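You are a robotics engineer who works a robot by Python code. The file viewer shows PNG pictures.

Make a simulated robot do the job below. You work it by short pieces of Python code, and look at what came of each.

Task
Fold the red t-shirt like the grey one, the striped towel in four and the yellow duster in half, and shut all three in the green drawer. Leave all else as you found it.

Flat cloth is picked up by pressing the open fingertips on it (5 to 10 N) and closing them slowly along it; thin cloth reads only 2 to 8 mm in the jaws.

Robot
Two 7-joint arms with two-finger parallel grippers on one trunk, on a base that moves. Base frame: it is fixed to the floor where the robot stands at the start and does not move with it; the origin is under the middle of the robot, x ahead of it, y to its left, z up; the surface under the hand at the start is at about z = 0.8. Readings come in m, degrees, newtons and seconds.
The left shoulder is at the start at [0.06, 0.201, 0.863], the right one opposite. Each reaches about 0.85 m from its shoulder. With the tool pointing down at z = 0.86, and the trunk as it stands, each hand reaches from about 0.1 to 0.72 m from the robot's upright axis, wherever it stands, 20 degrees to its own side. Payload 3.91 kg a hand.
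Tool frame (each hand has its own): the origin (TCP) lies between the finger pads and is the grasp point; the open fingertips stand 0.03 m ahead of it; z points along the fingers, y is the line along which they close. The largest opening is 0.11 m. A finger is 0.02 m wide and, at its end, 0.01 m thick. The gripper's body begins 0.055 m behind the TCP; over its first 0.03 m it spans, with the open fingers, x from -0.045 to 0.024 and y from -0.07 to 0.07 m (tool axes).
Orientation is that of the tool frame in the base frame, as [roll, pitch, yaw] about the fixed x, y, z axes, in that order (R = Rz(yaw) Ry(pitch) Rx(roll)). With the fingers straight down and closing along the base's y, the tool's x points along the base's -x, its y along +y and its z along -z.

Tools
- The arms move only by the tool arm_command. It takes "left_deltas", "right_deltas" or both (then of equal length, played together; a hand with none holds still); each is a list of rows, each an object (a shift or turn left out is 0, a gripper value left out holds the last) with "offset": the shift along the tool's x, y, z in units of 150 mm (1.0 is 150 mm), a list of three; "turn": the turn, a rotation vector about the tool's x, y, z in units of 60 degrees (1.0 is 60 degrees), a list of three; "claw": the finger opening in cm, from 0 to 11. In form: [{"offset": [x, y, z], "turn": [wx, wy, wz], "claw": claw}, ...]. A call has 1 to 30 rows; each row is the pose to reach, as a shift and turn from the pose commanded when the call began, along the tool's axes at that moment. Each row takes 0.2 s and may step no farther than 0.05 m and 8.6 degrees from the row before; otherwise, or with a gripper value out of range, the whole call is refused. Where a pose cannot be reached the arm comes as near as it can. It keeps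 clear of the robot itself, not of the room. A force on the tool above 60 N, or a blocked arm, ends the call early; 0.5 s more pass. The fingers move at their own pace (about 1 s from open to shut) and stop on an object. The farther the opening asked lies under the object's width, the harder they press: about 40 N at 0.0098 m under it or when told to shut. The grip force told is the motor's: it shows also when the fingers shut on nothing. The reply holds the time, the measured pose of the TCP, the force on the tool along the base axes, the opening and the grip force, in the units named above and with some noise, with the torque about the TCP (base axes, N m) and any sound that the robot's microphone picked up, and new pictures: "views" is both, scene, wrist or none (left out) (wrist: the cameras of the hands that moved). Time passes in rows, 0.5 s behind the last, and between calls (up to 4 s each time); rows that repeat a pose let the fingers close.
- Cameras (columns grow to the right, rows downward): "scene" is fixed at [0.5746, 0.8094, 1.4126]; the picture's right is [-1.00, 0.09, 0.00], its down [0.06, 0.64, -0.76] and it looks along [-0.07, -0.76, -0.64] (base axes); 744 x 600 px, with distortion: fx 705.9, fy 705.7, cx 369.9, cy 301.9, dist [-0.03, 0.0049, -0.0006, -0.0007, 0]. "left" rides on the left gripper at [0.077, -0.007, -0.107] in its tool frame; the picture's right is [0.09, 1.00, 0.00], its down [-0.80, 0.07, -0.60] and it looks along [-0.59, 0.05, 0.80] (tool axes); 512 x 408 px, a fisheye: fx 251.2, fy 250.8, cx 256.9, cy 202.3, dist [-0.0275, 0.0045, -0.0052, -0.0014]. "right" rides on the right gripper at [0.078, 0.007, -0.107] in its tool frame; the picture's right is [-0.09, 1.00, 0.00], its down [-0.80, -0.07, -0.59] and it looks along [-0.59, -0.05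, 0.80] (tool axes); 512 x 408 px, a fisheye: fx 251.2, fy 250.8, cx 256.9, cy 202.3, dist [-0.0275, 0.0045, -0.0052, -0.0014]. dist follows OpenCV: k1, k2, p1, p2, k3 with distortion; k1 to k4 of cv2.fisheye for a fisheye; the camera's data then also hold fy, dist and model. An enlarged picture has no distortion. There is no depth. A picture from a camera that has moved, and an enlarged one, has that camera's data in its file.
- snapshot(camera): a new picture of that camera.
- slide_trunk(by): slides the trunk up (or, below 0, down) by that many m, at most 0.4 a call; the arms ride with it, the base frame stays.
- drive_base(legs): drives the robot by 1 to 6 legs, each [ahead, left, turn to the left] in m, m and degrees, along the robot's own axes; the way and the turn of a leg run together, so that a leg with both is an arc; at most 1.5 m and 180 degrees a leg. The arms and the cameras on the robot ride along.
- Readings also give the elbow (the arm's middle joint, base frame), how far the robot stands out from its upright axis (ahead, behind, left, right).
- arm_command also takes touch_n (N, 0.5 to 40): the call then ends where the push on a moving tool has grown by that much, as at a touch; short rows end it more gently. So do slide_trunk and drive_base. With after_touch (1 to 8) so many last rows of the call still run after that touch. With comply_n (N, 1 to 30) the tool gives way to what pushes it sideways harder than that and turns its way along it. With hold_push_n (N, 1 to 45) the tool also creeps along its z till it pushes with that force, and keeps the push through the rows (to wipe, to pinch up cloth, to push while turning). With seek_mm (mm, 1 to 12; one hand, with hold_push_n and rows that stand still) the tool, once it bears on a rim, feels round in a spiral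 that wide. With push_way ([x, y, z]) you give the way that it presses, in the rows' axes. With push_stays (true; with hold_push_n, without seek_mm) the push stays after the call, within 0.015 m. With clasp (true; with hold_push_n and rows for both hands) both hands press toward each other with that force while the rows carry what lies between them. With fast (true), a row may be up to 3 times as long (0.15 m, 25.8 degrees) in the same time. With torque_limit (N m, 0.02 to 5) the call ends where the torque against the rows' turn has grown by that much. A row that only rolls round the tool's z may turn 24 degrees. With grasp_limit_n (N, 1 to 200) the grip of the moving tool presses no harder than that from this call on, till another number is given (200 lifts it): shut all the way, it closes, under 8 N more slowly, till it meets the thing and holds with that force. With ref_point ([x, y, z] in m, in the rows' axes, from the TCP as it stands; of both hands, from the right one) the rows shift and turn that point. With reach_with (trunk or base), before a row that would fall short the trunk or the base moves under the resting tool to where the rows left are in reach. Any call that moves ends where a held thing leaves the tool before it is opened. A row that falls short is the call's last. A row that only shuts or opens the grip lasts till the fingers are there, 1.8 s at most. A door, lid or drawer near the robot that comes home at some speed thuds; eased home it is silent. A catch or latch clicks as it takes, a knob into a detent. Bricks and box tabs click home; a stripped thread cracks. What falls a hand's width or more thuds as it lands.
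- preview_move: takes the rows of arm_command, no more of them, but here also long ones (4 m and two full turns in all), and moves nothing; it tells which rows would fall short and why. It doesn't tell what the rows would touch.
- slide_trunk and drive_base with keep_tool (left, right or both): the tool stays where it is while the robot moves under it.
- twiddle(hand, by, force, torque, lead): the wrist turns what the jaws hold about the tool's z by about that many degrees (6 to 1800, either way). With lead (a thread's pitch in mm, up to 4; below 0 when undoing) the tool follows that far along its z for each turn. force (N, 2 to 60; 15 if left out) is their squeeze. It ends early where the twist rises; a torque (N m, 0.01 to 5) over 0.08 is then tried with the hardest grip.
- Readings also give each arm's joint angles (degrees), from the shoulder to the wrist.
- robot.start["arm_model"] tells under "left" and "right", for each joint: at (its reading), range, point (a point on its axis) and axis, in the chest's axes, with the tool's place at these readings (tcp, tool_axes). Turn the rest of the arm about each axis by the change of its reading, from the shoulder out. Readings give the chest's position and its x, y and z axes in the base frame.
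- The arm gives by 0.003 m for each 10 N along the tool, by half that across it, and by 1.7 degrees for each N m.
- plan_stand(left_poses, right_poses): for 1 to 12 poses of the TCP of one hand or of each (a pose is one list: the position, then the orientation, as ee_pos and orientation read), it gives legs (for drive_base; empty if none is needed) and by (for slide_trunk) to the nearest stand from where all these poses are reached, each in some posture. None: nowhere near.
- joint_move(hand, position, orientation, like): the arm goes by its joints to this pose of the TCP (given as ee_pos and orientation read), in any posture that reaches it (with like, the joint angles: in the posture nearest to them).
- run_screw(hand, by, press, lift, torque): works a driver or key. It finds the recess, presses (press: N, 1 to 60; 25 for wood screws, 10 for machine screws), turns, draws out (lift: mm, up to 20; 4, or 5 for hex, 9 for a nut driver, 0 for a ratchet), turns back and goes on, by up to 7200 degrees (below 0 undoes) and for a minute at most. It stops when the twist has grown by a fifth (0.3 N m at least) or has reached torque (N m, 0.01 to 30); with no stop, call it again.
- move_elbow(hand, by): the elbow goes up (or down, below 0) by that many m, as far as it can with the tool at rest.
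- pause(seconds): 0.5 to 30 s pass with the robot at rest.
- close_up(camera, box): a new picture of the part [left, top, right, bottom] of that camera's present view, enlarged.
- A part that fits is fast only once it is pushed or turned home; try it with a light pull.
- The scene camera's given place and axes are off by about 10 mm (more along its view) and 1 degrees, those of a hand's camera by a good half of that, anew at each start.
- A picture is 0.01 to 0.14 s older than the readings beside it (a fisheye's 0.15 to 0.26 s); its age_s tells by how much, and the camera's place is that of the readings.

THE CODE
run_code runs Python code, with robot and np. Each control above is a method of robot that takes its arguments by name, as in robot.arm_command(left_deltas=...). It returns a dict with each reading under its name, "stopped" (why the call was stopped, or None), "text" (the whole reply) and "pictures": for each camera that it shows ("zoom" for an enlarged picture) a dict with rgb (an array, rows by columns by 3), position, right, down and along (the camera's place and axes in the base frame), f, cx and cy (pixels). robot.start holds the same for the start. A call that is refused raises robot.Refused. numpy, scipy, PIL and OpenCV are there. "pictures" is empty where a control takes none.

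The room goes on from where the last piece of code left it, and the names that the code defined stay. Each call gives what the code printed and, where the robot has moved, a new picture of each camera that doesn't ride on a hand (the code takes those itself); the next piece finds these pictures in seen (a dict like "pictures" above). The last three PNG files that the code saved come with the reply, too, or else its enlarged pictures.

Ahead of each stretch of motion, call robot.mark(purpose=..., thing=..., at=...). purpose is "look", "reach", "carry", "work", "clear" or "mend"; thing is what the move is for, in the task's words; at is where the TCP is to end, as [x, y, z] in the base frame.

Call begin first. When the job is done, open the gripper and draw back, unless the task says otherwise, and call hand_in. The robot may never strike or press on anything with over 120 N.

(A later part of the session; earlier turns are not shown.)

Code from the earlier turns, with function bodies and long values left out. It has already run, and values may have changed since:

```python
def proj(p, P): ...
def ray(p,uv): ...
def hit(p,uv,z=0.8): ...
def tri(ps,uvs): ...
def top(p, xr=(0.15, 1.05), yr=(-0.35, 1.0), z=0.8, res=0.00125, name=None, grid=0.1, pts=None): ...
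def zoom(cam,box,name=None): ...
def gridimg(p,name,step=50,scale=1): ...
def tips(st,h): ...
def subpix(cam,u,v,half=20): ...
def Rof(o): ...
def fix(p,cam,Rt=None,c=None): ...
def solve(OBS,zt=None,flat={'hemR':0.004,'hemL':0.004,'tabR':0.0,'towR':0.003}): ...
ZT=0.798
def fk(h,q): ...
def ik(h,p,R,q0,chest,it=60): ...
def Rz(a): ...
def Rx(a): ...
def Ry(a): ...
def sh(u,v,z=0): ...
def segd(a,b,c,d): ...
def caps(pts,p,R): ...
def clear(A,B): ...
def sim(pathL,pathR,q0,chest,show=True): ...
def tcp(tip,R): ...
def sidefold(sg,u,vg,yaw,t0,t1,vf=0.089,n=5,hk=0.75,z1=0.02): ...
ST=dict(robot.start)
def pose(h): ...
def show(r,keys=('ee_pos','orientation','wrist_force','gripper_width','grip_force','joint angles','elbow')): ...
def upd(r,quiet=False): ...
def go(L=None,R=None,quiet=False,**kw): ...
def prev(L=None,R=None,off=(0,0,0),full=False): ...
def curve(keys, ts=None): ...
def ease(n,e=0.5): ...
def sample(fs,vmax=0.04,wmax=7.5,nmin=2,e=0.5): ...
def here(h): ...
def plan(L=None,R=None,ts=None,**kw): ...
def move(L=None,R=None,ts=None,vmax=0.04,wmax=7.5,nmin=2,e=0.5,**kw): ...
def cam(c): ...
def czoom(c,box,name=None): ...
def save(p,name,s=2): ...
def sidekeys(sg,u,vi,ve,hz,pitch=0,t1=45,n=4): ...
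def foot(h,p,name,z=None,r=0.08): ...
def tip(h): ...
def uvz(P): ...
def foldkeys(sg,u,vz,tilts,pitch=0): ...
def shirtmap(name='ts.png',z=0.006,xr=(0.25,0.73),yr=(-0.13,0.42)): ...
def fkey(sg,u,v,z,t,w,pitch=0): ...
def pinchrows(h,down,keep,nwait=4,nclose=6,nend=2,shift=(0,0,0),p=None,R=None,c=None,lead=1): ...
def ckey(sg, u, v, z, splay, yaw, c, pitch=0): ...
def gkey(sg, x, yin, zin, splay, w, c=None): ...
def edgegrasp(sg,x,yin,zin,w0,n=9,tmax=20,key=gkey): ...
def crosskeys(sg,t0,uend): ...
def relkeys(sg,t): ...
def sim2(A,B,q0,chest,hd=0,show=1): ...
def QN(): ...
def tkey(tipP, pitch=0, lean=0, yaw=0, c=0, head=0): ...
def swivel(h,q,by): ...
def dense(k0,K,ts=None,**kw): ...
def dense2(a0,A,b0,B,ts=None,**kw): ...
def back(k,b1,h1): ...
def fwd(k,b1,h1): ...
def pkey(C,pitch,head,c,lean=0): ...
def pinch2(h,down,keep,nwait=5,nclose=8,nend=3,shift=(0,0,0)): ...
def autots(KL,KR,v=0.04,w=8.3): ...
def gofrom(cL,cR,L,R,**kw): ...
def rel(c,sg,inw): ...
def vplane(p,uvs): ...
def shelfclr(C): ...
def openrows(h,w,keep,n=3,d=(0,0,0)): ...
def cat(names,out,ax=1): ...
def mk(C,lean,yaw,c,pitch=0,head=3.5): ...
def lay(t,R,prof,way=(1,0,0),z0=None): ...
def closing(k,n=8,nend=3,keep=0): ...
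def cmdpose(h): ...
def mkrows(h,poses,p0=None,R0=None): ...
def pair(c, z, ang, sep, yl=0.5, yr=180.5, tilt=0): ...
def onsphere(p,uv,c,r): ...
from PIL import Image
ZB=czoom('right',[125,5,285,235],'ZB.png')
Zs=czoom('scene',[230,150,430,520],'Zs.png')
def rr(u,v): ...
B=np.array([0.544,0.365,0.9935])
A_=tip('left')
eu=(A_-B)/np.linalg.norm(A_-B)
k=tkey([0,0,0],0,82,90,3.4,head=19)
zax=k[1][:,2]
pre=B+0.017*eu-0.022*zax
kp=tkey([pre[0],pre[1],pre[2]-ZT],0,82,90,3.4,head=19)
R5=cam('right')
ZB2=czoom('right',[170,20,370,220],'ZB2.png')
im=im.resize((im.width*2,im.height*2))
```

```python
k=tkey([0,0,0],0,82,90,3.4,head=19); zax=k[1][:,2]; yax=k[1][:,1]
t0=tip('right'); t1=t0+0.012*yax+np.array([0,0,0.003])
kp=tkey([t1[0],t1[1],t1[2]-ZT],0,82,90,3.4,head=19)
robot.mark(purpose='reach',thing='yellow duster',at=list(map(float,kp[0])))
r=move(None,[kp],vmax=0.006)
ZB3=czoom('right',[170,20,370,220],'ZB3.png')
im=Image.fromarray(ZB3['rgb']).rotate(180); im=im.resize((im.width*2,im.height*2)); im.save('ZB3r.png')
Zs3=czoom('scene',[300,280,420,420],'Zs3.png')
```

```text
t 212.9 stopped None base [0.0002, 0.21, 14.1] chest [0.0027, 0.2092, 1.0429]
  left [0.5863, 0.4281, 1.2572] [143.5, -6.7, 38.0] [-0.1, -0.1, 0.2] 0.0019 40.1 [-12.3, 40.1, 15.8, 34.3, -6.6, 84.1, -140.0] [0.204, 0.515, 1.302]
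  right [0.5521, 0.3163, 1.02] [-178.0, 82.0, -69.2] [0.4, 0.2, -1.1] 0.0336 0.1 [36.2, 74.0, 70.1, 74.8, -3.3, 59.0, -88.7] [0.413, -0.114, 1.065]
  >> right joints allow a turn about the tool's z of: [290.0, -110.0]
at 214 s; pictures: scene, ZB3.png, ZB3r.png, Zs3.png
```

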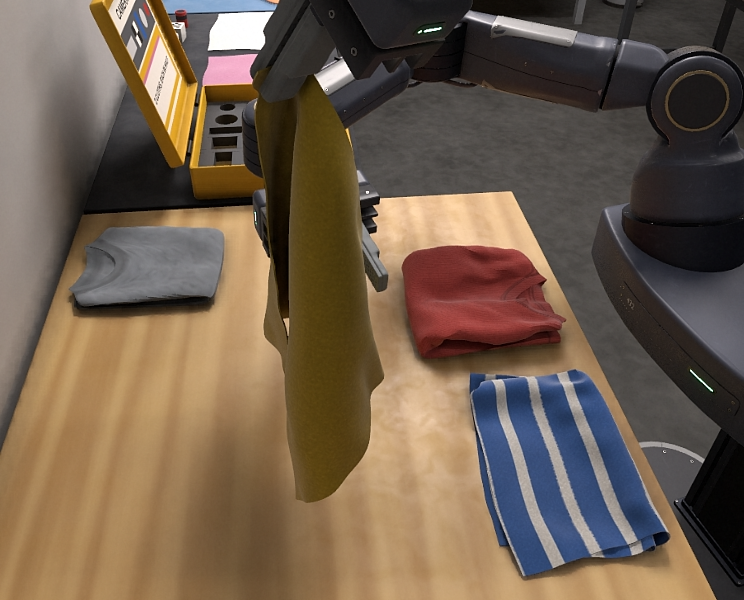

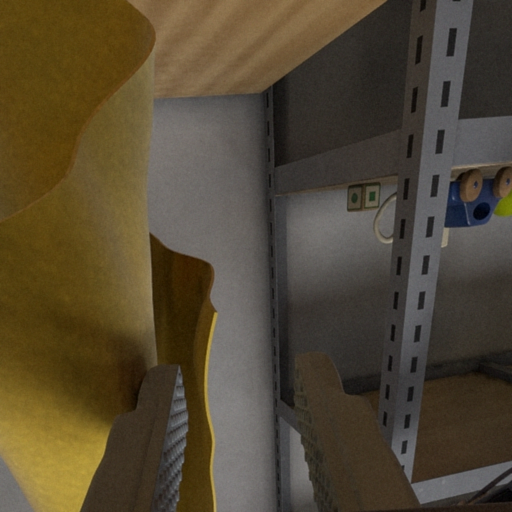

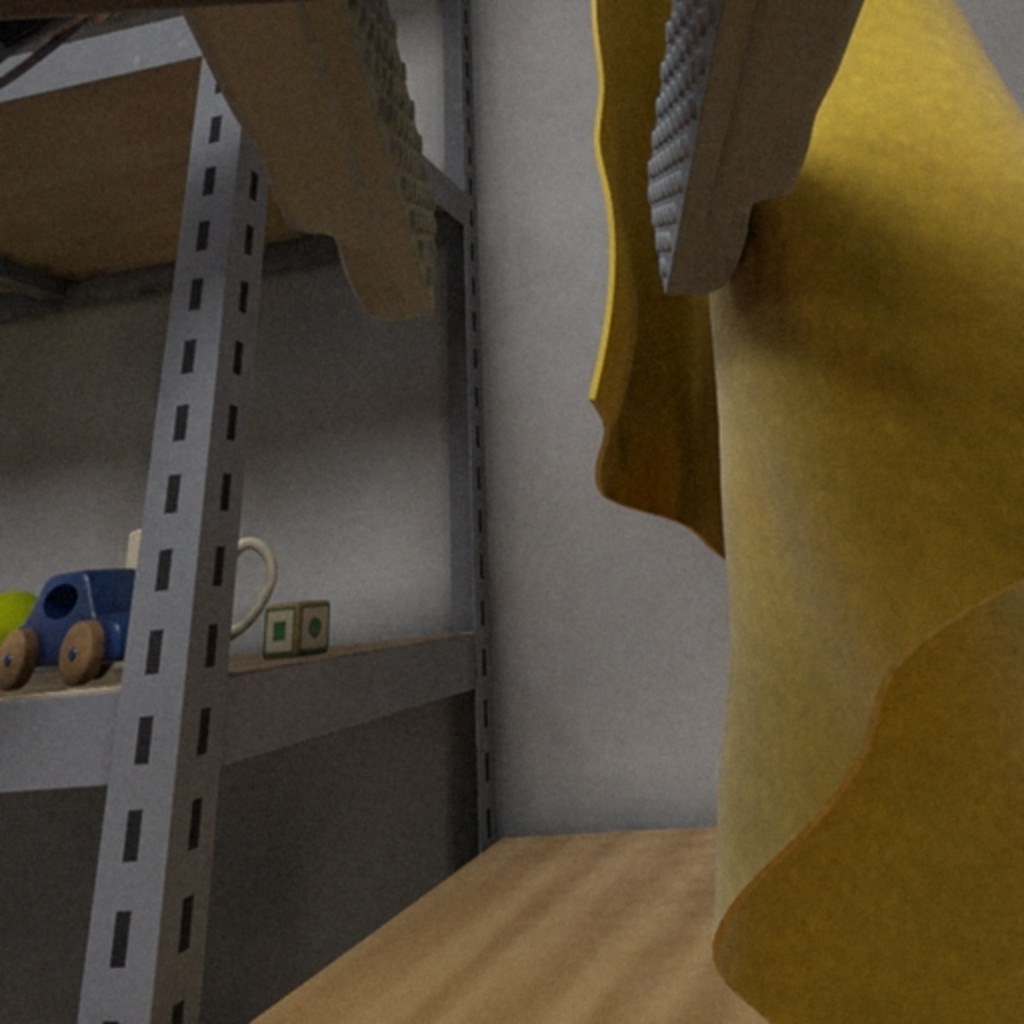

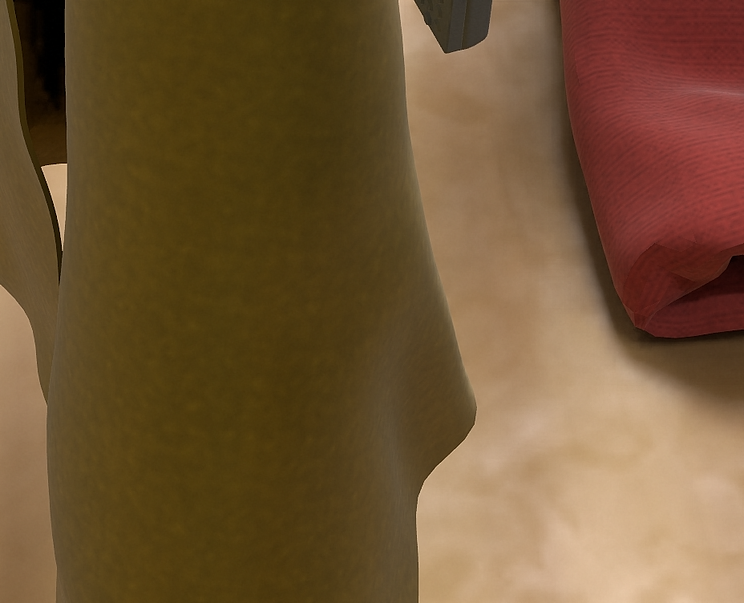

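```python
print('B',tri([ZB,ZB3],[rr(304,324),rr(592,401)]))
print('B2',tri([ZB,ZB3],[rr(305,380),rr(598,487)]), tri([Zs3,ZB3],[(474,415),rr(598,487)]))
print('low',tri([ZB,ZB3],[rr(377,605),rr(714,950)]))
print(ZB['position'],ZB2['position'],ZB3['position'],ZB3['f'])
o=np.array(ZB3['position']); d=np.ravel(ray(ZB3,rr(592,401)))
k=here('right')
for y in (0.35,0.36,0.37,0.38,0.40,0.42,0.44):
    P=o+d*(y-o[1])/d[1]
    print(np.round(P,4), round(np.linalg.norm(P-tip('left')),3), np.round(k[1].T@(P-tip('right')),4), np.round(proj(Zs3,P)))
```

```text
B (array([0.5391, 0.3786, 0.9974]), [0.0003, 0.0003])
B2 (array([0.5199, 0.4402, 0.989 ]), [0.0003, 0.0003]) (array([0.5271, 0.4198, 0.9869]), [0.0008, 0.0008])
low (array([0.5527, 0.3662, 0.9271]), [0.0002, 0.0002])
[0.60322575 0.15670281 0.95400264] [0.60095715 0.21575758 0.96632954] [0.5883439  0.21132294 0.96852712] 469.3
[0.5473 0.35   0.9926] 0.255 [ 0.0225 -0.0062  0.0069] [347. 150.]
[0.5443 0.36   0.9943] 0.251 [ 0.0194 -0.0066  0.017 ] [365. 175.]
[0.5414 0.37   0.9961] 0.248 [ 0.0162 -0.007   0.0271] [383. 202.]
[0.5384 0.38   0.9978] 0.246 [ 0.013  -0.0075  0.0372] [402. 229.]
[0.5325 0.4    1.0013] 0.242 [ 0.0067 -0.0083  0.0573] [441. 286.]
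[0.5265 0.42   1.0047] 0.24 [ 0.0004 -0.0092  0.0775] [483. 347.]
[0.5206 0.44   1.0082] 0.24 [-0.006  -0.0101  0.0977] [527. 411.]
at 214 s; pictures: none, as the robot has not moved
```

```python
k=tkey([0,0,0],0,82,90,3.4,head=19); zax=k[1][:,2]; yax=k[1][:,1]
t0=tip('right'); t1=t0+0.052*zax-0.001*yax
kp=tkey([t1[0],t1[1],t1[2]-ZT],0,82,90,3.4,head=19)
robot.mark(purpose='reach',thing='yellow duster',at=list(map(float,kp[0])))
r=move(None,[kp],vmax=0.012)
ZB4=czoom('right',[170,40,370,240],'ZB4.png')
im=Image.fromarray(ZB4['rgb']).rotate(180); im=im.resize((im.width*2,im.height*2)); im.save('ZB4r.png')
Zs4=czoom('scene',[300,250,440,420],'Zs4.png')
```

```text
t 215.7 stopped None base [0.0002, 0.21, 14.1] chest [0.0028, 0.2095, 1.0429]
  left [0.5864, 0.4284, 1.2571] [143.5, -6.7, 38.0] [-0.2, -0.1, 0.0] 0.0019 39.9 [-12.3, 40.1, 15.8, 34.3, -6.6, 84.1, -140.0] [0.204, 0.515, 1.302]
  right [0.5367, 0.3654, 1.0127] [-178.7, 82.0, -69.3] [-0.1, 0.2, -1.1] 0.0336 0.0 [31.0, 76.3, 68.8, 75.3, -3.7, 53.6, -88.4] [0.426, -0.084, 1.061]
  >> right joints allow a turn about the tool's z of: [300.0, -110.0]
at 217 s; pictures: scene, ZB4.png, ZB4r.png, Zs4.png
```

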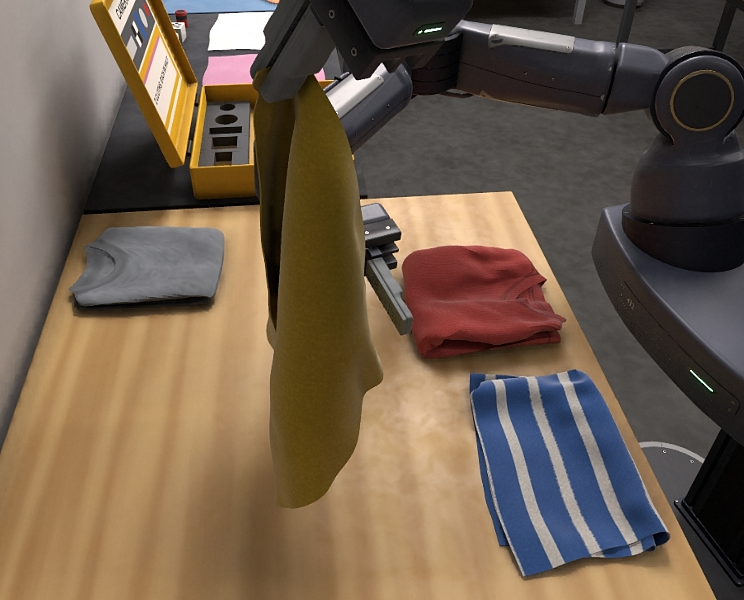

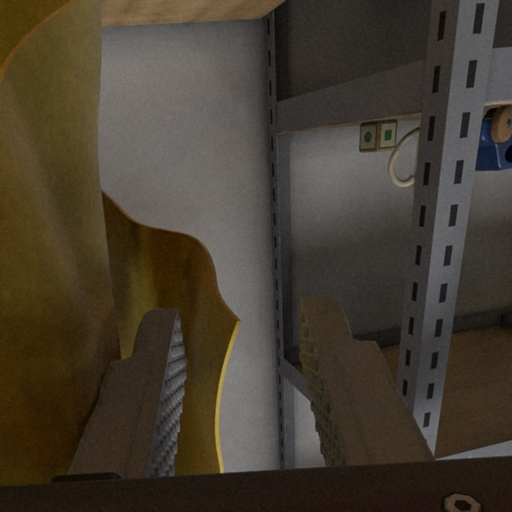

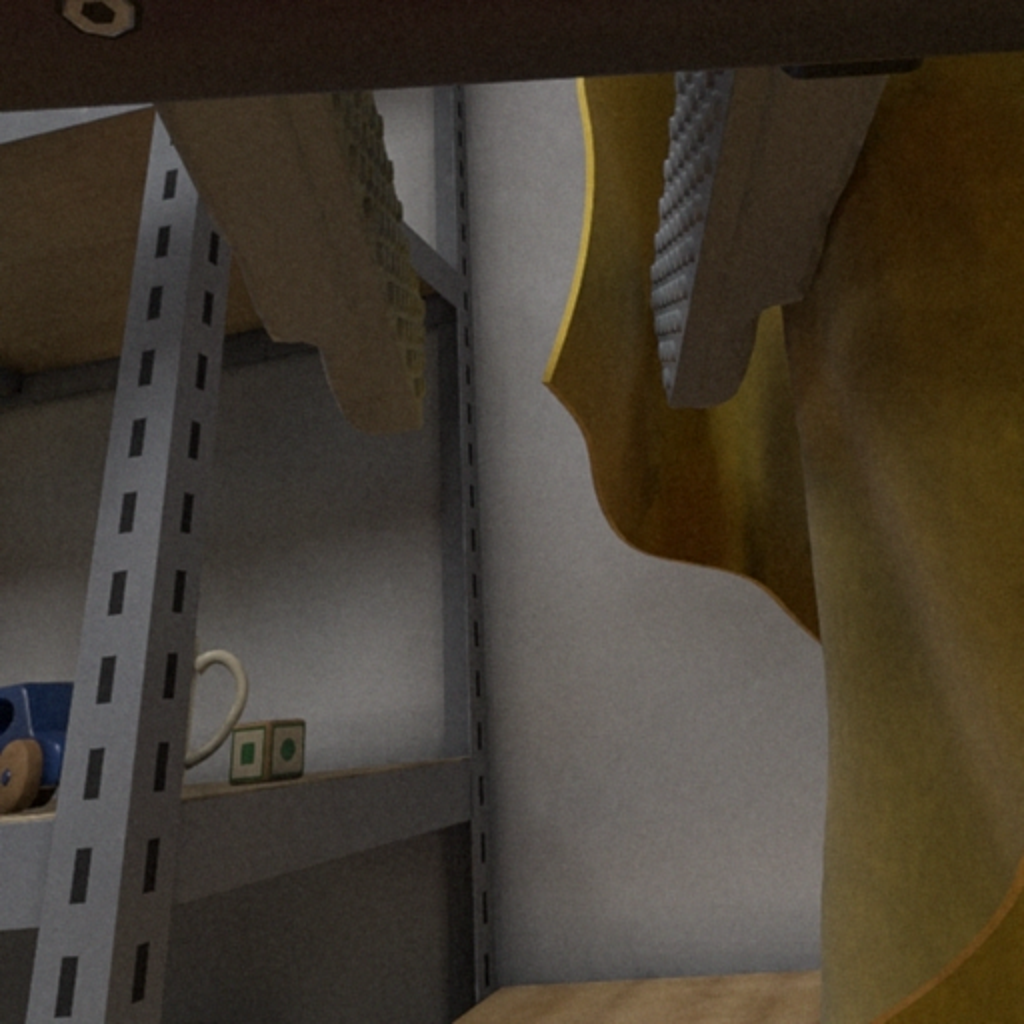

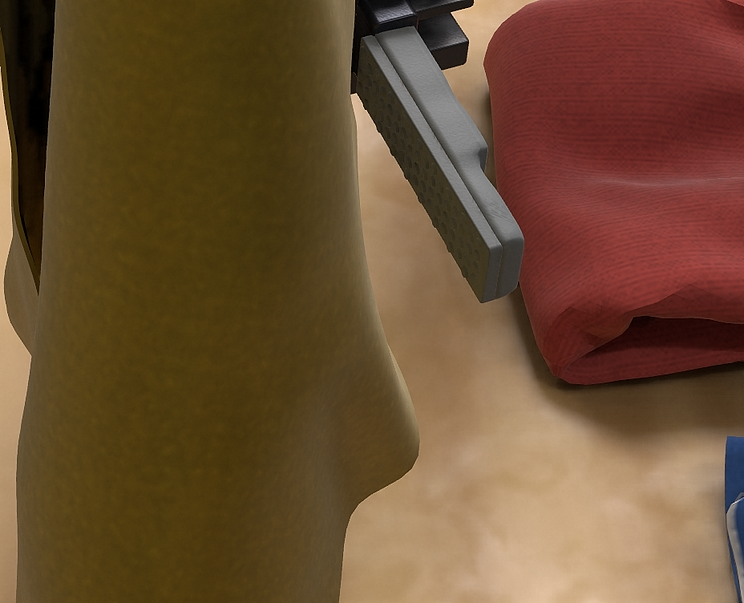

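```python
B2n=tri([Zs4,ZB4],[(417,455),rr(628,545)]); print(B2n)
o=np.array(ZB4['position']); d=np.ravel(ray(ZB4,rr(545,381)))
k=here('right')
for y in (0.35,0.36,0.37,0.38,0.39,0.40):
    P=o+d*(y-o[1])/d[1]
    print(np.round(P,4), round(np.linalg.norm(P-tip('left')),3), round(np.linalg.norm(P-B2n[0]),3), np.round(k[1].T@(P-tip('right')),4), np.round(proj(Zs4,P)))
print(np.linalg.norm(np.array([0.5391, 0.3786, 0.9974])-[0.5271, 0.4198, 0.9869]))
```

```text
(array([0.5295, 0.4211, 0.9848]), [0.001, 0.001])
[0.5432 0.35   0.9899] 0.258 0.073 [ 0.0249 -0.0009 -0.0433] [333. 237.]
[0.5397 0.36   0.9931] 0.254 0.063 [ 0.0203 -0.001  -0.0333] [349. 254.]
[0.5363 0.37   0.9963] 0.249 0.053 [ 0.0156 -0.0011 -0.0233] [367. 271.]
[0.5328 0.38   0.9996] 0.246 0.044 [ 0.0109 -0.0012 -0.0133] [385. 289.]
[0.5294 0.39   1.0028] 0.242 0.036 [ 0.0062 -0.0013 -0.0032] [403. 307.]
[0.5259 0.4    1.0061] 0.239 0.03 [ 0.0015 -0.0013  0.0068] [422. 326.]
0.044177935669290846
at 217 s; pictures: none, as the robot has not moved
```

```python
t0=tip('right'); t1=t0+0.006*zax-0.002*yax
kp=tkey([t1[0],t1[1],t1[2]-ZT],0,82,90,2.6,head=19)
rows=[kp]+[(kp[0],kp[1],c) for c in (1.8,1.0,0.0,0.0,0.0,0.0)]
robot.mark(purpose='reach',thing='yellow duster',at=list(map(float,kp[0])))
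r=go(None,rows,grasp_limit_n=35)
ZB5=czoom('right',[170,40,370,240],'ZB5.png')
L5=cam('left'); ZL5=czoom('left',[190,110,330,250],'ZL5.png')
print(tip('left'),tip('right'),np.linalg.norm(tip('left')-tip('right')))
print(here('left')[1]); print(here('right')[1])
```

```text
t 219.1 stopped None base [0.0002, 0.21, 14.1] chest [0.0027, 0.2094, 1.0429]
  left [0.5863, 0.4284, 1.2571] [143.5, -6.7, 38.0] [-0.2, -0.1, 0.0] 0.0019 39.7 [-12.3, 40.1, 15.8, 34.3, -6.6, 84.1, -140.0] [0.204, 0.515, 1.302]
  right [0.5363, 0.3718, 1.0117] [177.9, 82.2, -73.3] [0.4, 0.4, -0.8] 0.0019 40.2 [30.4, 76.6, 68.6, 75.4, -3.6, 52.3, -88.0] [0.427, -0.08, 1.0599]
  >> right joints allow a turn about the tool's z of: [290.0, -110.0]
[0.59950343 0.41607042 1.23314899] [0.52671174 0.3999338  1.00763127] 0.23752318576805967
[[ 0.78262915  0.44021701  0.4401143 ]
 [ 0.61145691 -0.67617378 -0.41098597]
 [ 0.11667074  0.59076053 -0.79836704]]
[[ 0.0389993  -0.94674668 -0.31960878]
 [-0.12999143 -0.32194096  0.93779329]
 [-0.99074784  0.00497312 -0.13562443]]
at 219 s; pictures: scene, ZB5.png, ZL5.png
```

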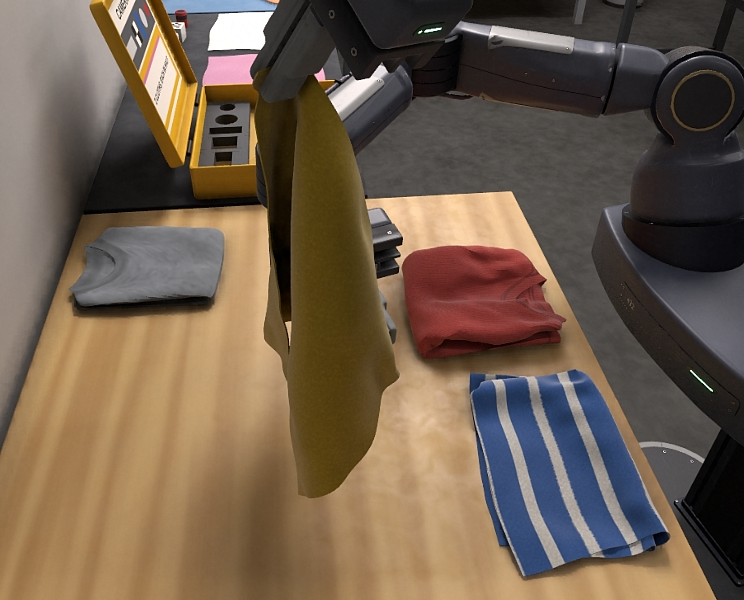

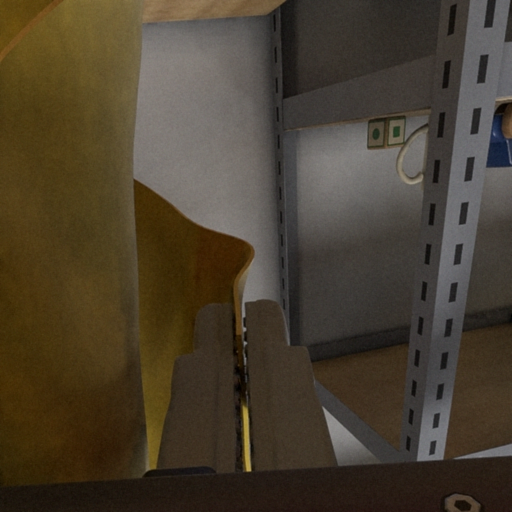

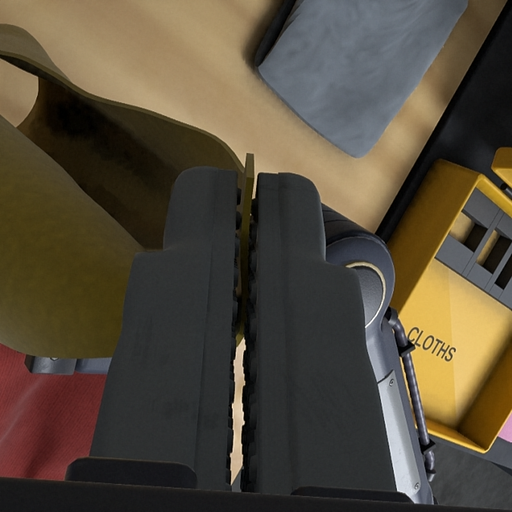

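```python
from scipy.spatial.transform import Rotation as Ro, Slerp
def slerpR(R0,R1,s): return Slerp([0,1],Ro.from_matrix([R0,R1]))([s]).as_matrix()[0]
hd=2.0; ey=np.array([-np.sin(np.radians(hd)),np.cos(np.radians(hd)),0]); ex=np.array([ey[1],-ey[0],0])
def duo(x,z,pitch,c=0.0,sep=0.236,yc=0.385):
    C=np.array([x,yc,z])
    return tkey(C+ey*sep/2,pitch,0,-90,c,head=hd),tkey(C-ey*sep/2,pitch,0,90,c,head=hd)
kL1,kR1=duo(0.62,0.325,10)
a0,b0=tip('left'),tip('right'); RL0,RR0=here('left')[1],here('right')[1]
a1=kL1[0]+0.03*kL1[1][:,2]; b1=kR1[0]+0.03*kR1[1][:,2]
e0=(a0-b0)/np.linalg.norm(a0-b0); ax=np.cross(e0,ey); ang=np.arccos(e0@ey); ax/=np.linalg.norm(ax)
A=[];Bq=[]; n=18
for i in range(1,n+1):
    s=i/n; s=0.5*s+0.5*(3*s*s-2*s**3)
    e=Ro.from_rotvec(ax*ang*s).apply(e0); sep=0.2375-0.006*np.sin(np.pi*s)-0.0015*s
    m=(a0+b0)/2*(1-s)+(a1+b1)/2*s+np.array([0,0,0.03*np.sin(np.pi*s)])
    RL=slerpR(RL0,kL1[1],s); RR=slerpR(RR0,kR1[1],s)
    A.append((tcp(m+e*sep/2,RL),RL,0.0)); Bq.append((tcp(m-e*sep/2,RR),RR,0.0))
print(np.degrees(Ro.from_matrix(RL0.T@kL1[1]).magnitude()),np.degrees(Ro.from_matrix(RR0.T@kR1[1]).magnitude()))
o=sim2(A,Bq,QN(),ST['chest position'] if 'chest position' in ST else None,14.1,3)
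print(prev(A,Bq))
```

```text
61.428608180373686 85.49616425098233
L [ -13   41   15   31   -7   86 -139] 0.0 [0.21 0.51 1.3 ] R [ 30  74  68  76  -4  52 -86] 0.0 [ 0.43 -0.08  1.07] clr 0.216 (5, 3) shelf 0.109
L [ -15   46   12   19  -10   94 -132] 0.0 [0.23 0.5  1.28] R [ 29  62  63  77  -7  54 -77] 0.0 [ 0.41 -0.09  1.14] clr 0.214 (5, 3) shelf 0.125
L [ -17   53    8    5  -13  103 -125] 0.005 [0.26 0.48 1.26] R [ 24  50  57  73 -12  61 -67] 0.0 [ 0.38 -0.08  1.21] clr 0.212 (5, 3) shelf 0.146
L [ -17   55    3    5  -14  104 -116] 0.009 [0.27 0.48 1.25] R [ 13  43  48  65 -21  72 -58] 0.0 [ 0.36 -0.05  1.26] clr 0.21 (5, 3) shelf 0.149
L [ -17   58   -8    5   -8  105 -107] 0.006 [0.28 0.47 1.24] R [  2  43  40  54 -32  84 -52] 0.0 [ 0.36 -0.    1.27] clr 0.19 (2, 2) shelf 0.156
L [-16  61 -11   5  -9 106 -99] 0.002 [0.29 0.47 1.23] R [ -8  47  33  44 -42  94 -51] 0.0 [0.36 0.04 1.27] clr 0.156 (2, 2) shelf 0.162
L [-16  63 -12   5  -9 106 -95] 0.0 [0.3  0.46 1.22] R [-13  50  30  38 -47  98 -52] 0.0 [0.36 0.07 1.27] clr 0.131 (1, 1) shelf 0.165
  worst arm-arm 0.131 shelf 0.109 ik 0.009
left hand would fall short: row 7, 8, 9, 10, 11, 12, 13, 14, 15 (row 7: joint 4 at its end (1 is at the shoulder); short by 0.008 m and 4.0 degrees; another posture of the arm reaches the last pose; with reach_with the robot looks for a place from which the rows are in reach)
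at 219 s; pictures: scene
```

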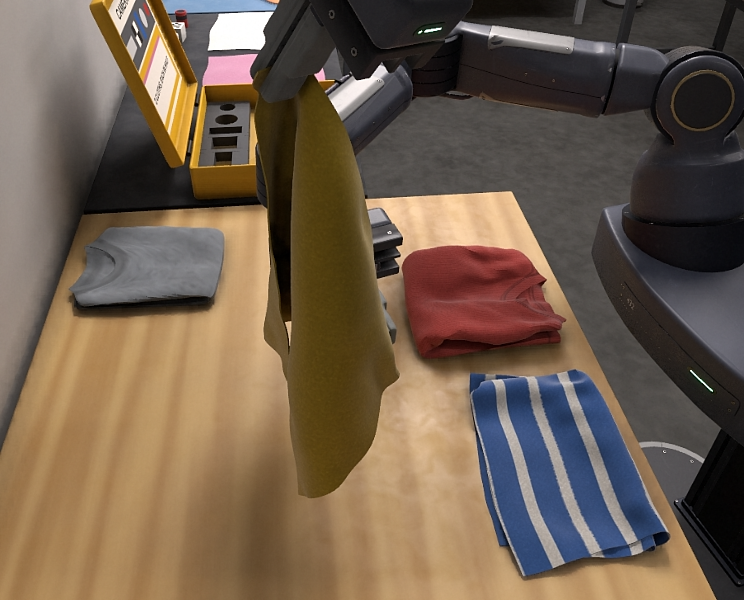

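```python
def swing(kL1,kR1,n=16):
    a0,b0=tip('left'),tip('right'); RL0,RR0=here('left')[1],here('right')[1]
    a1=kL1[0]+0.03*kL1[1][:,2]; b1=kR1[0]+0.03*kR1[1][:,2]
    e0=(a0-b0)/np.linalg.norm(a0-b0); ax=np.cross(e0,ey); ang=np.arccos(e0@ey); ax/=np.linalg.norm(ax)
    A=[];Bq=[]
    for i in range(1,n+1):
        s=i/n; s=0.5*s+0.5*(3*s*s-2*s**3)
        e=Ro.from_rotvec(ax*ang*s).apply(e0); sep=0.2375-0.006*np.sin(np.pi*s)-0.0015*s
        m=(a0+b0)/2*(1-s)+(a1+b1)/2*s+np.array([0,0,0.028*np.sin(np.pi*s)])
        RL=slerpR(RL0,kL1[1],s); RR=slerpR(RR0,kR1[1],s)
        A.append((tcp(m+e*sep/2,RL),RL,0.0)); Bq.append((tcp(m-e*sep/2,RR),RR,0.0))
    return A,Bq
kL1,kR1=duo(0.625,0.32,24)
A,Bq=swing(kL1,kR1)
o=sim2(A,Bq,QN(),ST['chest position'],14.1,5)
pv=prev(A,Bq); print(pv)
```

```text
L [ -12   41   15   33   -7   85 -139] 0.0 [0.21 0.51 1.3 ] R [ 31  74  68  76  -4  52 -86] 0.0 [ 0.43 -0.09  1.08] clr 0.215 (5, 3) shelf 0.107
L [ -14   43   10   25  -11   88 -125] 0.0 [0.22 0.5  1.29] R [ 26  49  58  79 -12  53 -69] 0.0 [ 0.38 -0.09  1.21] clr 0.212 (5, 3) shelf 0.116
L [ -14   42    3   36  -15   80 -106] 0.0 [0.21 0.5  1.3 ] R [  6  36  40  70 -33  66 -51] 0.0 [ 0.33 -0.03  1.29] clr 0.199 (2, 2) shelf 0.116
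L [-17  42  -3  47 -18  72 -89] 0.0 [0.21 0.5  1.3 ] R [-11  40  28  59 -52  80 -43] 0.0 [0.33 0.03 1.3 ] clr 0.132 (1, 1) shelf 0.124
  worst arm-arm 0.132 shelf 0.107 ik 0.000
every row is in reach
at 219 s; pictures: scene
```

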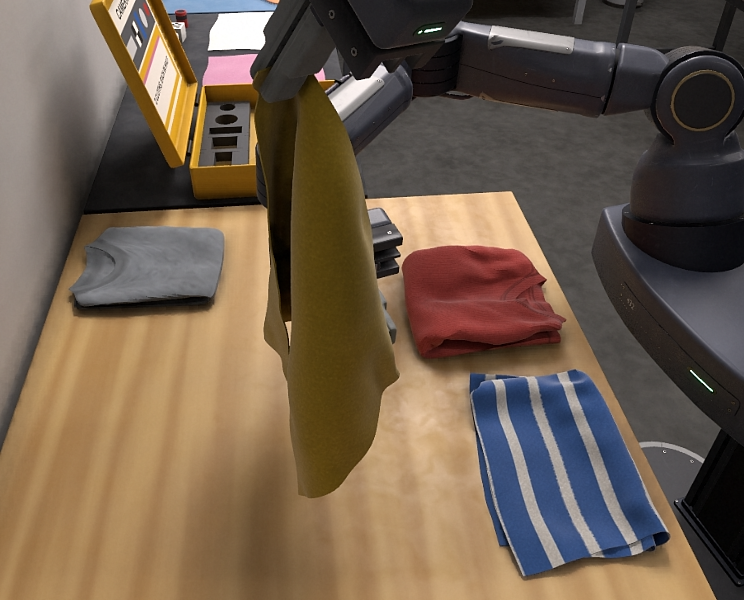

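```python
robot.mark(purpose='work',thing='yellow duster',at=list(map(float,kL1[0])))
r=go(A,Bq)
R6=cam('right'); L6=cam('left'); S6=cam('scene')
save(R6,'R6.png'); save(L6,'L6.png'); save(S6,'S6.png')
```

```text
t 223.1 stopped None base [0.0002, 0.21, 14.1] chest [0.0025, 0.2096, 1.0424]
  left [0.6092, 0.5021, 1.1453] [155.7, 0.0, 91.8] [0.3, -0.2, 0.4] 0.0019 39.5 [-16.6, 41.6, -2.4, 47.7, -18.5, 71.3, -88.5] [0.211, 0.497, 1.302]
  right [0.6163, 0.2665, 1.1465] [-156.1, -0.1, -88.0] [0.4, -0.1, -0.6] 0.0019 40.0 [-10.6, 39.8, 28.6, 59.2, -51.9, 80.0, -42.7] [0.326, 0.03, 1.2999]
  >> left joints allow a turn about the tool's z of: [90.0, -280.0] | right joints allow a turn about the tool's z of: [230.0, -130.0]
at 225 s; pictures: scene, R6.png, L6.png, S6.png
```

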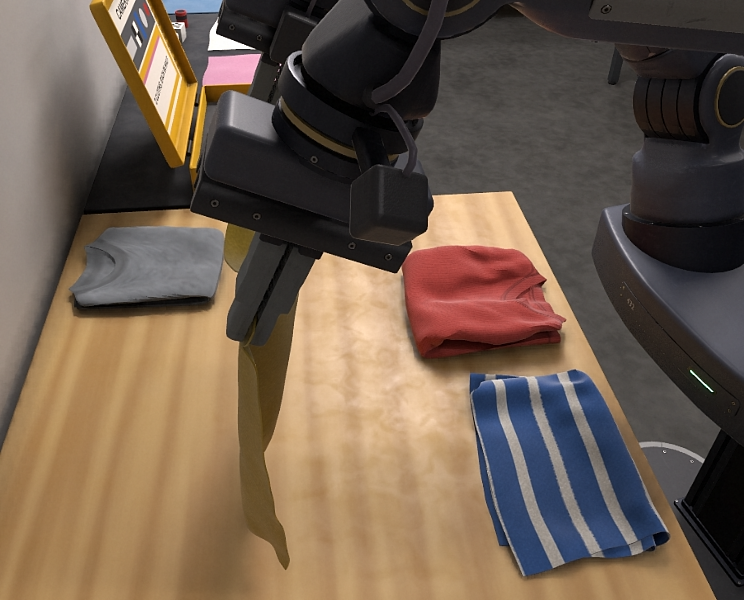

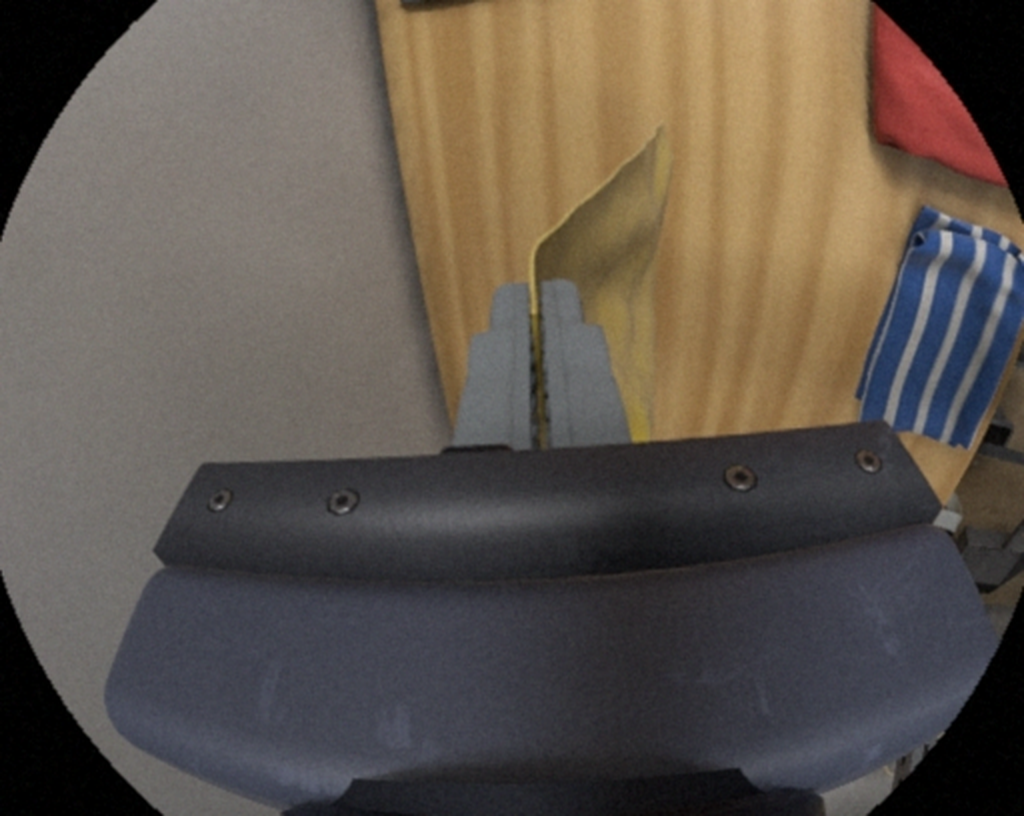

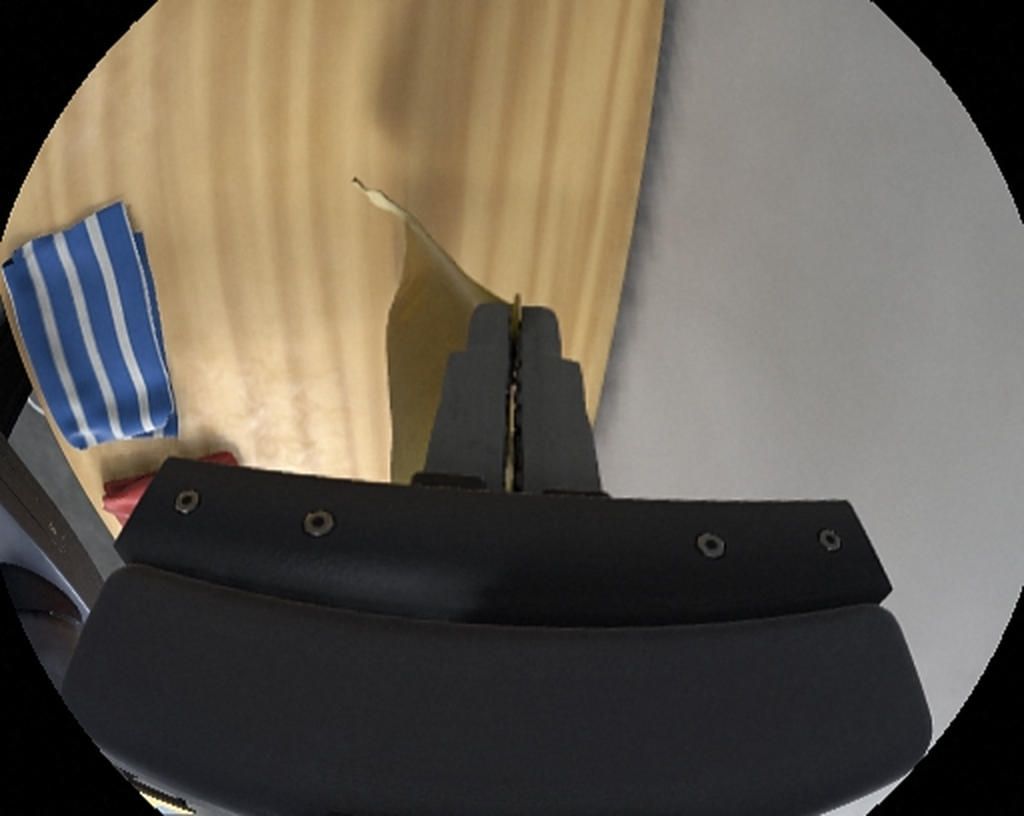

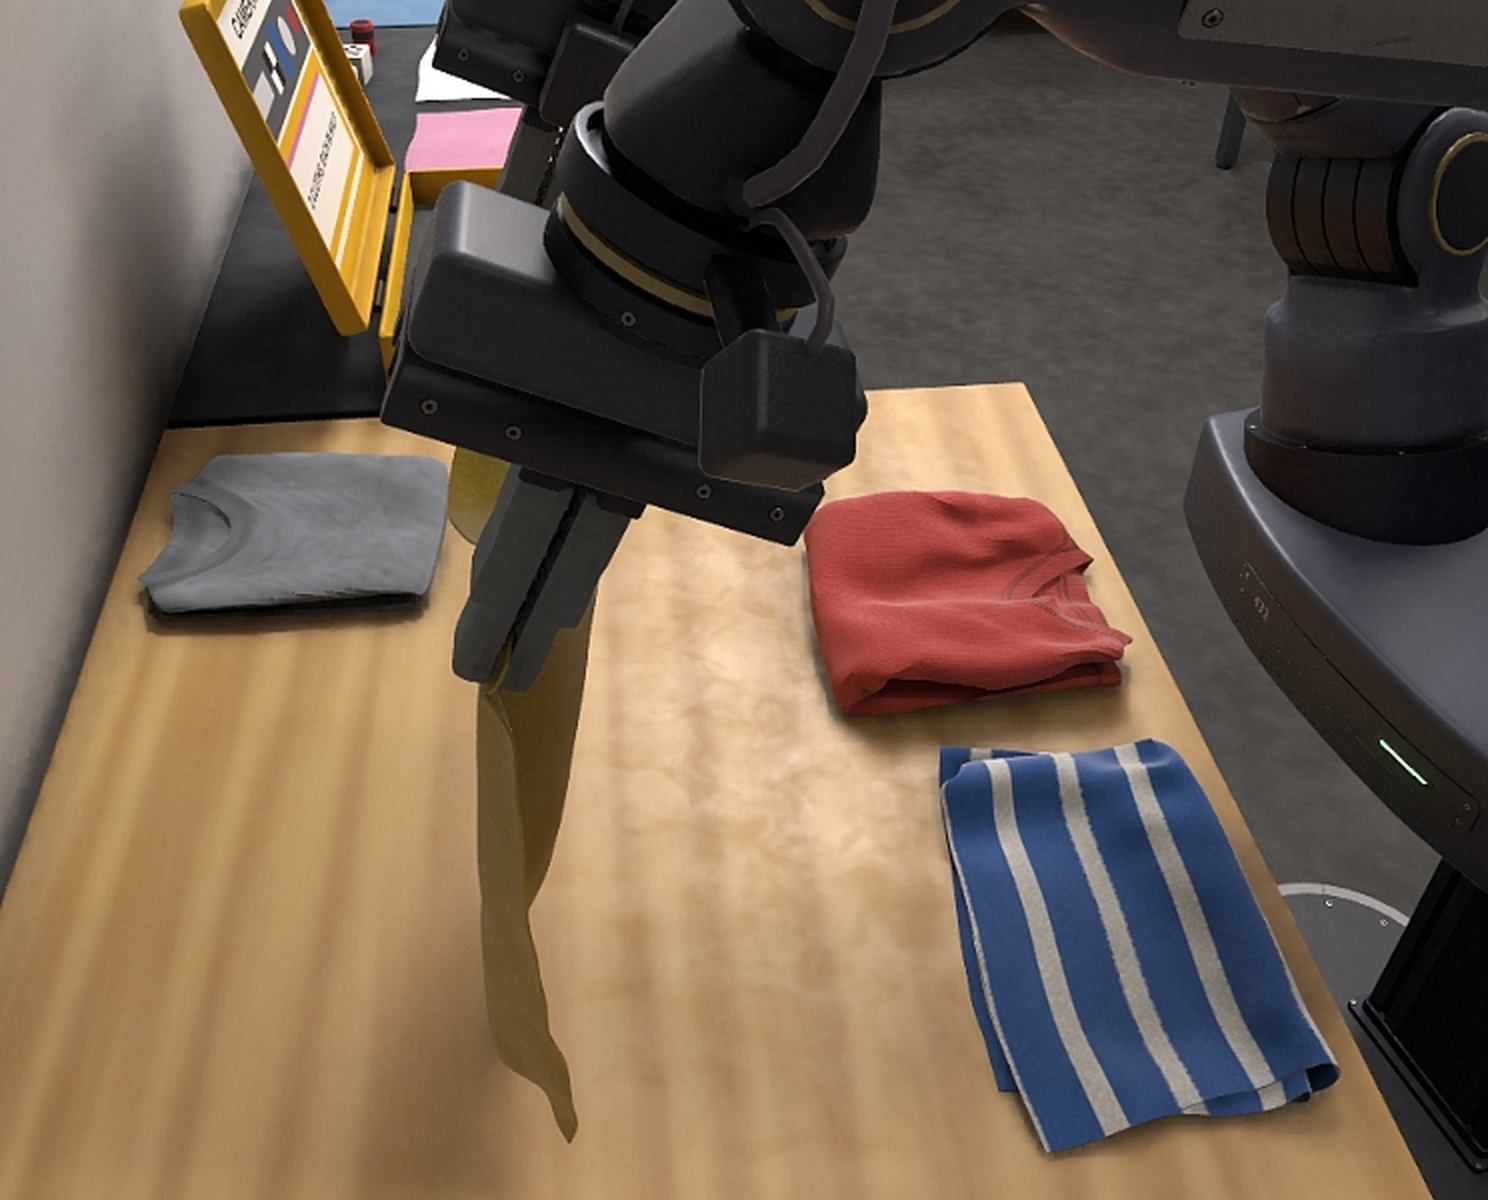

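```python
D=tri([S6,L6],[(286,571),(177,89.5)]); print('D',D, np.linalg.norm(D[0]-tip('left')))
for r_ in (0.25,0.26,0.27): print(r_,onsphere(R6,(331,62),tip('right'),r_))
print(tip('left'),tip('right'))
ZR=czoom('right',[230,40,370,230],'ZR.png'); ZL=czoom('left',[150,70,290,250],'ZL.png'); ZS=czoom('scene',[200,290,340,590],'ZS.png')
cat(['ZR.png','ZL.png'],'c.png')
```

```text
D (array([0.6148, 0.4935, 0.8213]), [0.0028, 0.0028]) 0.29687052650924356
0.25 [array([0.5615, 0.1896, 1.3472]), array([0.6326, 0.2338, 0.8713])]
0.26 [array([0.56  , 0.1887, 1.3574]), array([0.6341, 0.2347, 0.8611])]
0.27 [array([0.5585, 0.1877, 1.3675]), array([0.6357, 0.2356, 0.851 ])]
[0.62153934 0.50248778 1.1179579 ] [0.62844851 0.26687634 1.11907242]
at 225 s; pictures: ZS.png, c.png
```

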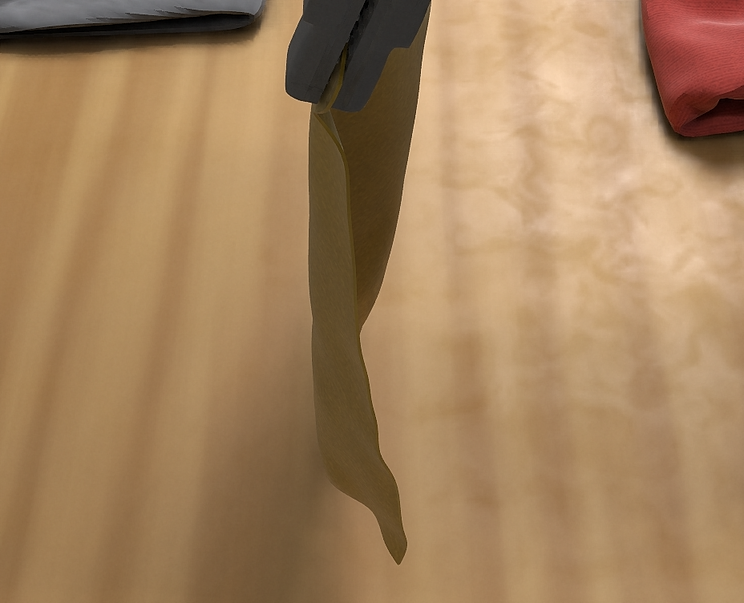

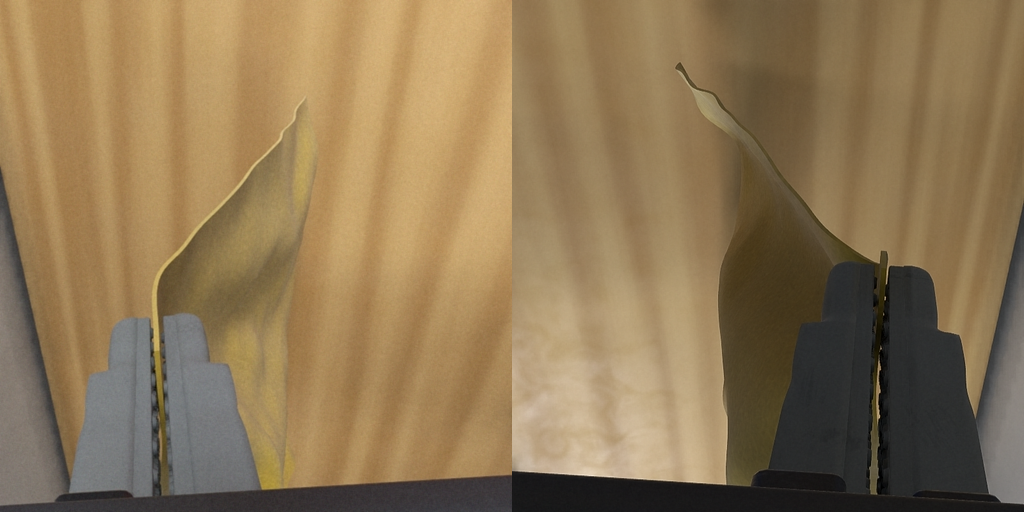

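```python
def duo2(xl,zl,pl,xr,zr,pr,cl=0.0,cr=0.0,yl=0.508,yr=0.268):
    # x given on the line y=0.385, turned with the table
    TL=np.array([xl,0.385,zl])+ey*(yl-0.385); TR=np.array([xr,0.385,zr])+ey*(yr-0.385)
    return tkey(TL,pl,0,-90,cl,head=hd),tkey(TR,pr,0,90,cr,head=hd)
dz=0.028
prof=[(0.632,0.295,24,0.5),(0.630,0.268,24,1),(0.617,0.252,24,1),(0.597,0.241,23,1),(0.572,0.228,21,1),(0.547,0.210,18,1),(0.523,0.188,14,1),(0.502,0.167,10,1),(0.486,0.150,6,1),(0.477,0.140,3,1)]
A=[];Bq=[]
for x,z,p,f in prof:
    a,b=duo2(x,z+dz*f,p,x,z,p,yl=0.503+0.005*f); A.append(a);Bq.append(b)
print([round(np.linalg.norm(a[0]-b[0]),4) for a,b in zip(A,Bq)])
A2,B2_=plan(A,Bq,[2,1,1,1,1,1,1,1,1,2]) if False else (A,Bq)
o=sim2(A,Bq,QN(),ST['chest position'],14.1,3); print(prev(A,Bq))
```

```text
[np.float64(0.2379), np.float64(0.2416), np.float64(0.2416), np.float64(0.2416), np.float64(0.2416), np.float64(0.2416), np.float64(0.2416), np.float64(0.2416), np.float64(0.2416), np.float64(0.2416)]
L [-16  43  -2  47 -18  71 -89] 0.0 [0.22 0.5  1.3 ] R [ -9  41  28  61 -53  76 -41] 0.0 [0.34 0.03 1.29] clr 0.134 (1, 1) shelf 0.123
L [-15  37  -3  64 -19  61 -87] 0.0 [0.19 0.51 1.31] R [ -7  39  27  76 -54  68 -33] 0.0 [0.33 0.02 1.3 ] clr 0.138 (1, 1) shelf 0.111
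L [-14  31  -4  79 -19  60 -86] 0.0 [0.16 0.52 1.33] R [ -6  37  29  89 -49  66 -27] 0.0 [0.32 0.01 1.3 ] clr 0.138 (1, 1) shelf 0.103
L [-13  34  -5  84 -19  64 -86] 0.0 [0.17 0.52 1.32] R [ -3  41  30  92 -43  67 -27] 0.0 [0.34 0.01 1.29] clr 0.138 (1, 1) shelf 0.101
  worst arm-arm 0.134 shelf 0.101 ik 0.000
every row is in reach
at 225 s; pictures: scene
```

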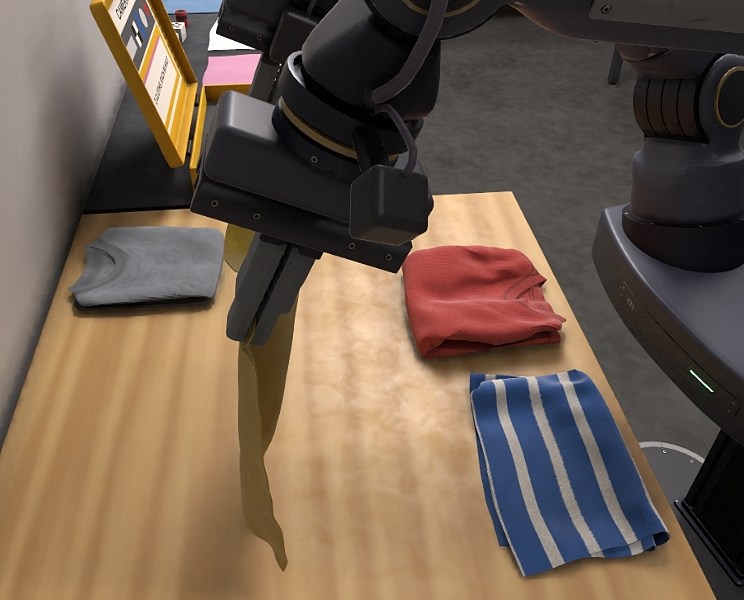

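```python
prof=[(0.626,0.308,24,0.3),(0.624,0.285,24,0.7),(0.616,0.267,24,1),(0.598,0.256,24,1),(0.576,0.248,23,1),(0.552,0.237,21,1),(0.528,0.221,18,1),(0.506,0.200,14,1),(0.488,0.176,10,1),(0.474,0.154,6,1),(0.466,0.140,3,1),(0.464,0.134,1,1)]
A=[];Bq=[]
for x,z,p,f in prof:
    a,b=duo2(x,z+dz*f,p,x,z,p,yl=0.503+0.006*f); A.append(a);Bq.append(b)
robot.mark(purpose='work',thing='yellow duster',at=list(map(float,A[-1][0])))
r=go(A,Bq)
R7=cam('right'); L7=cam('left'); S7=cam('scene')
save(R7,'R7.png'); save(L7,'L7.png'); save(S7,'S7.png')
```

```text
t 228.7 stopped None base [0.0002, 0.21, 14.1] chest [0.0021, 0.2097, 1.043]
  left [0.459, 0.5095, 0.9903] [179.1, 0.3, 92.1] [-0.2, -0.3, 0.4] 0.0019 40.0 [-13.3, 32.9, -6.4, 85.3, -17.8, 64.8, -86.2] [0.168, 0.518, 1.324]
  right [0.468, 0.2683, 0.961] [-178.6, 0.0, -87.8] [0.7, 0.1, -0.3] 0.0019 40.7 [-2.6, 40.7, 31.1, 93.9, -42.3, 66.6, -26.4] [0.34, 0.006, 1.287]
  >> left joints allow a turn about the tool's z of: [100.0, -310.0] | right joints allow a turn about the tool's z of: [280.0, -160.0]
at 229 s; pictures: scene, R7.png, L7.png, S7.png
```

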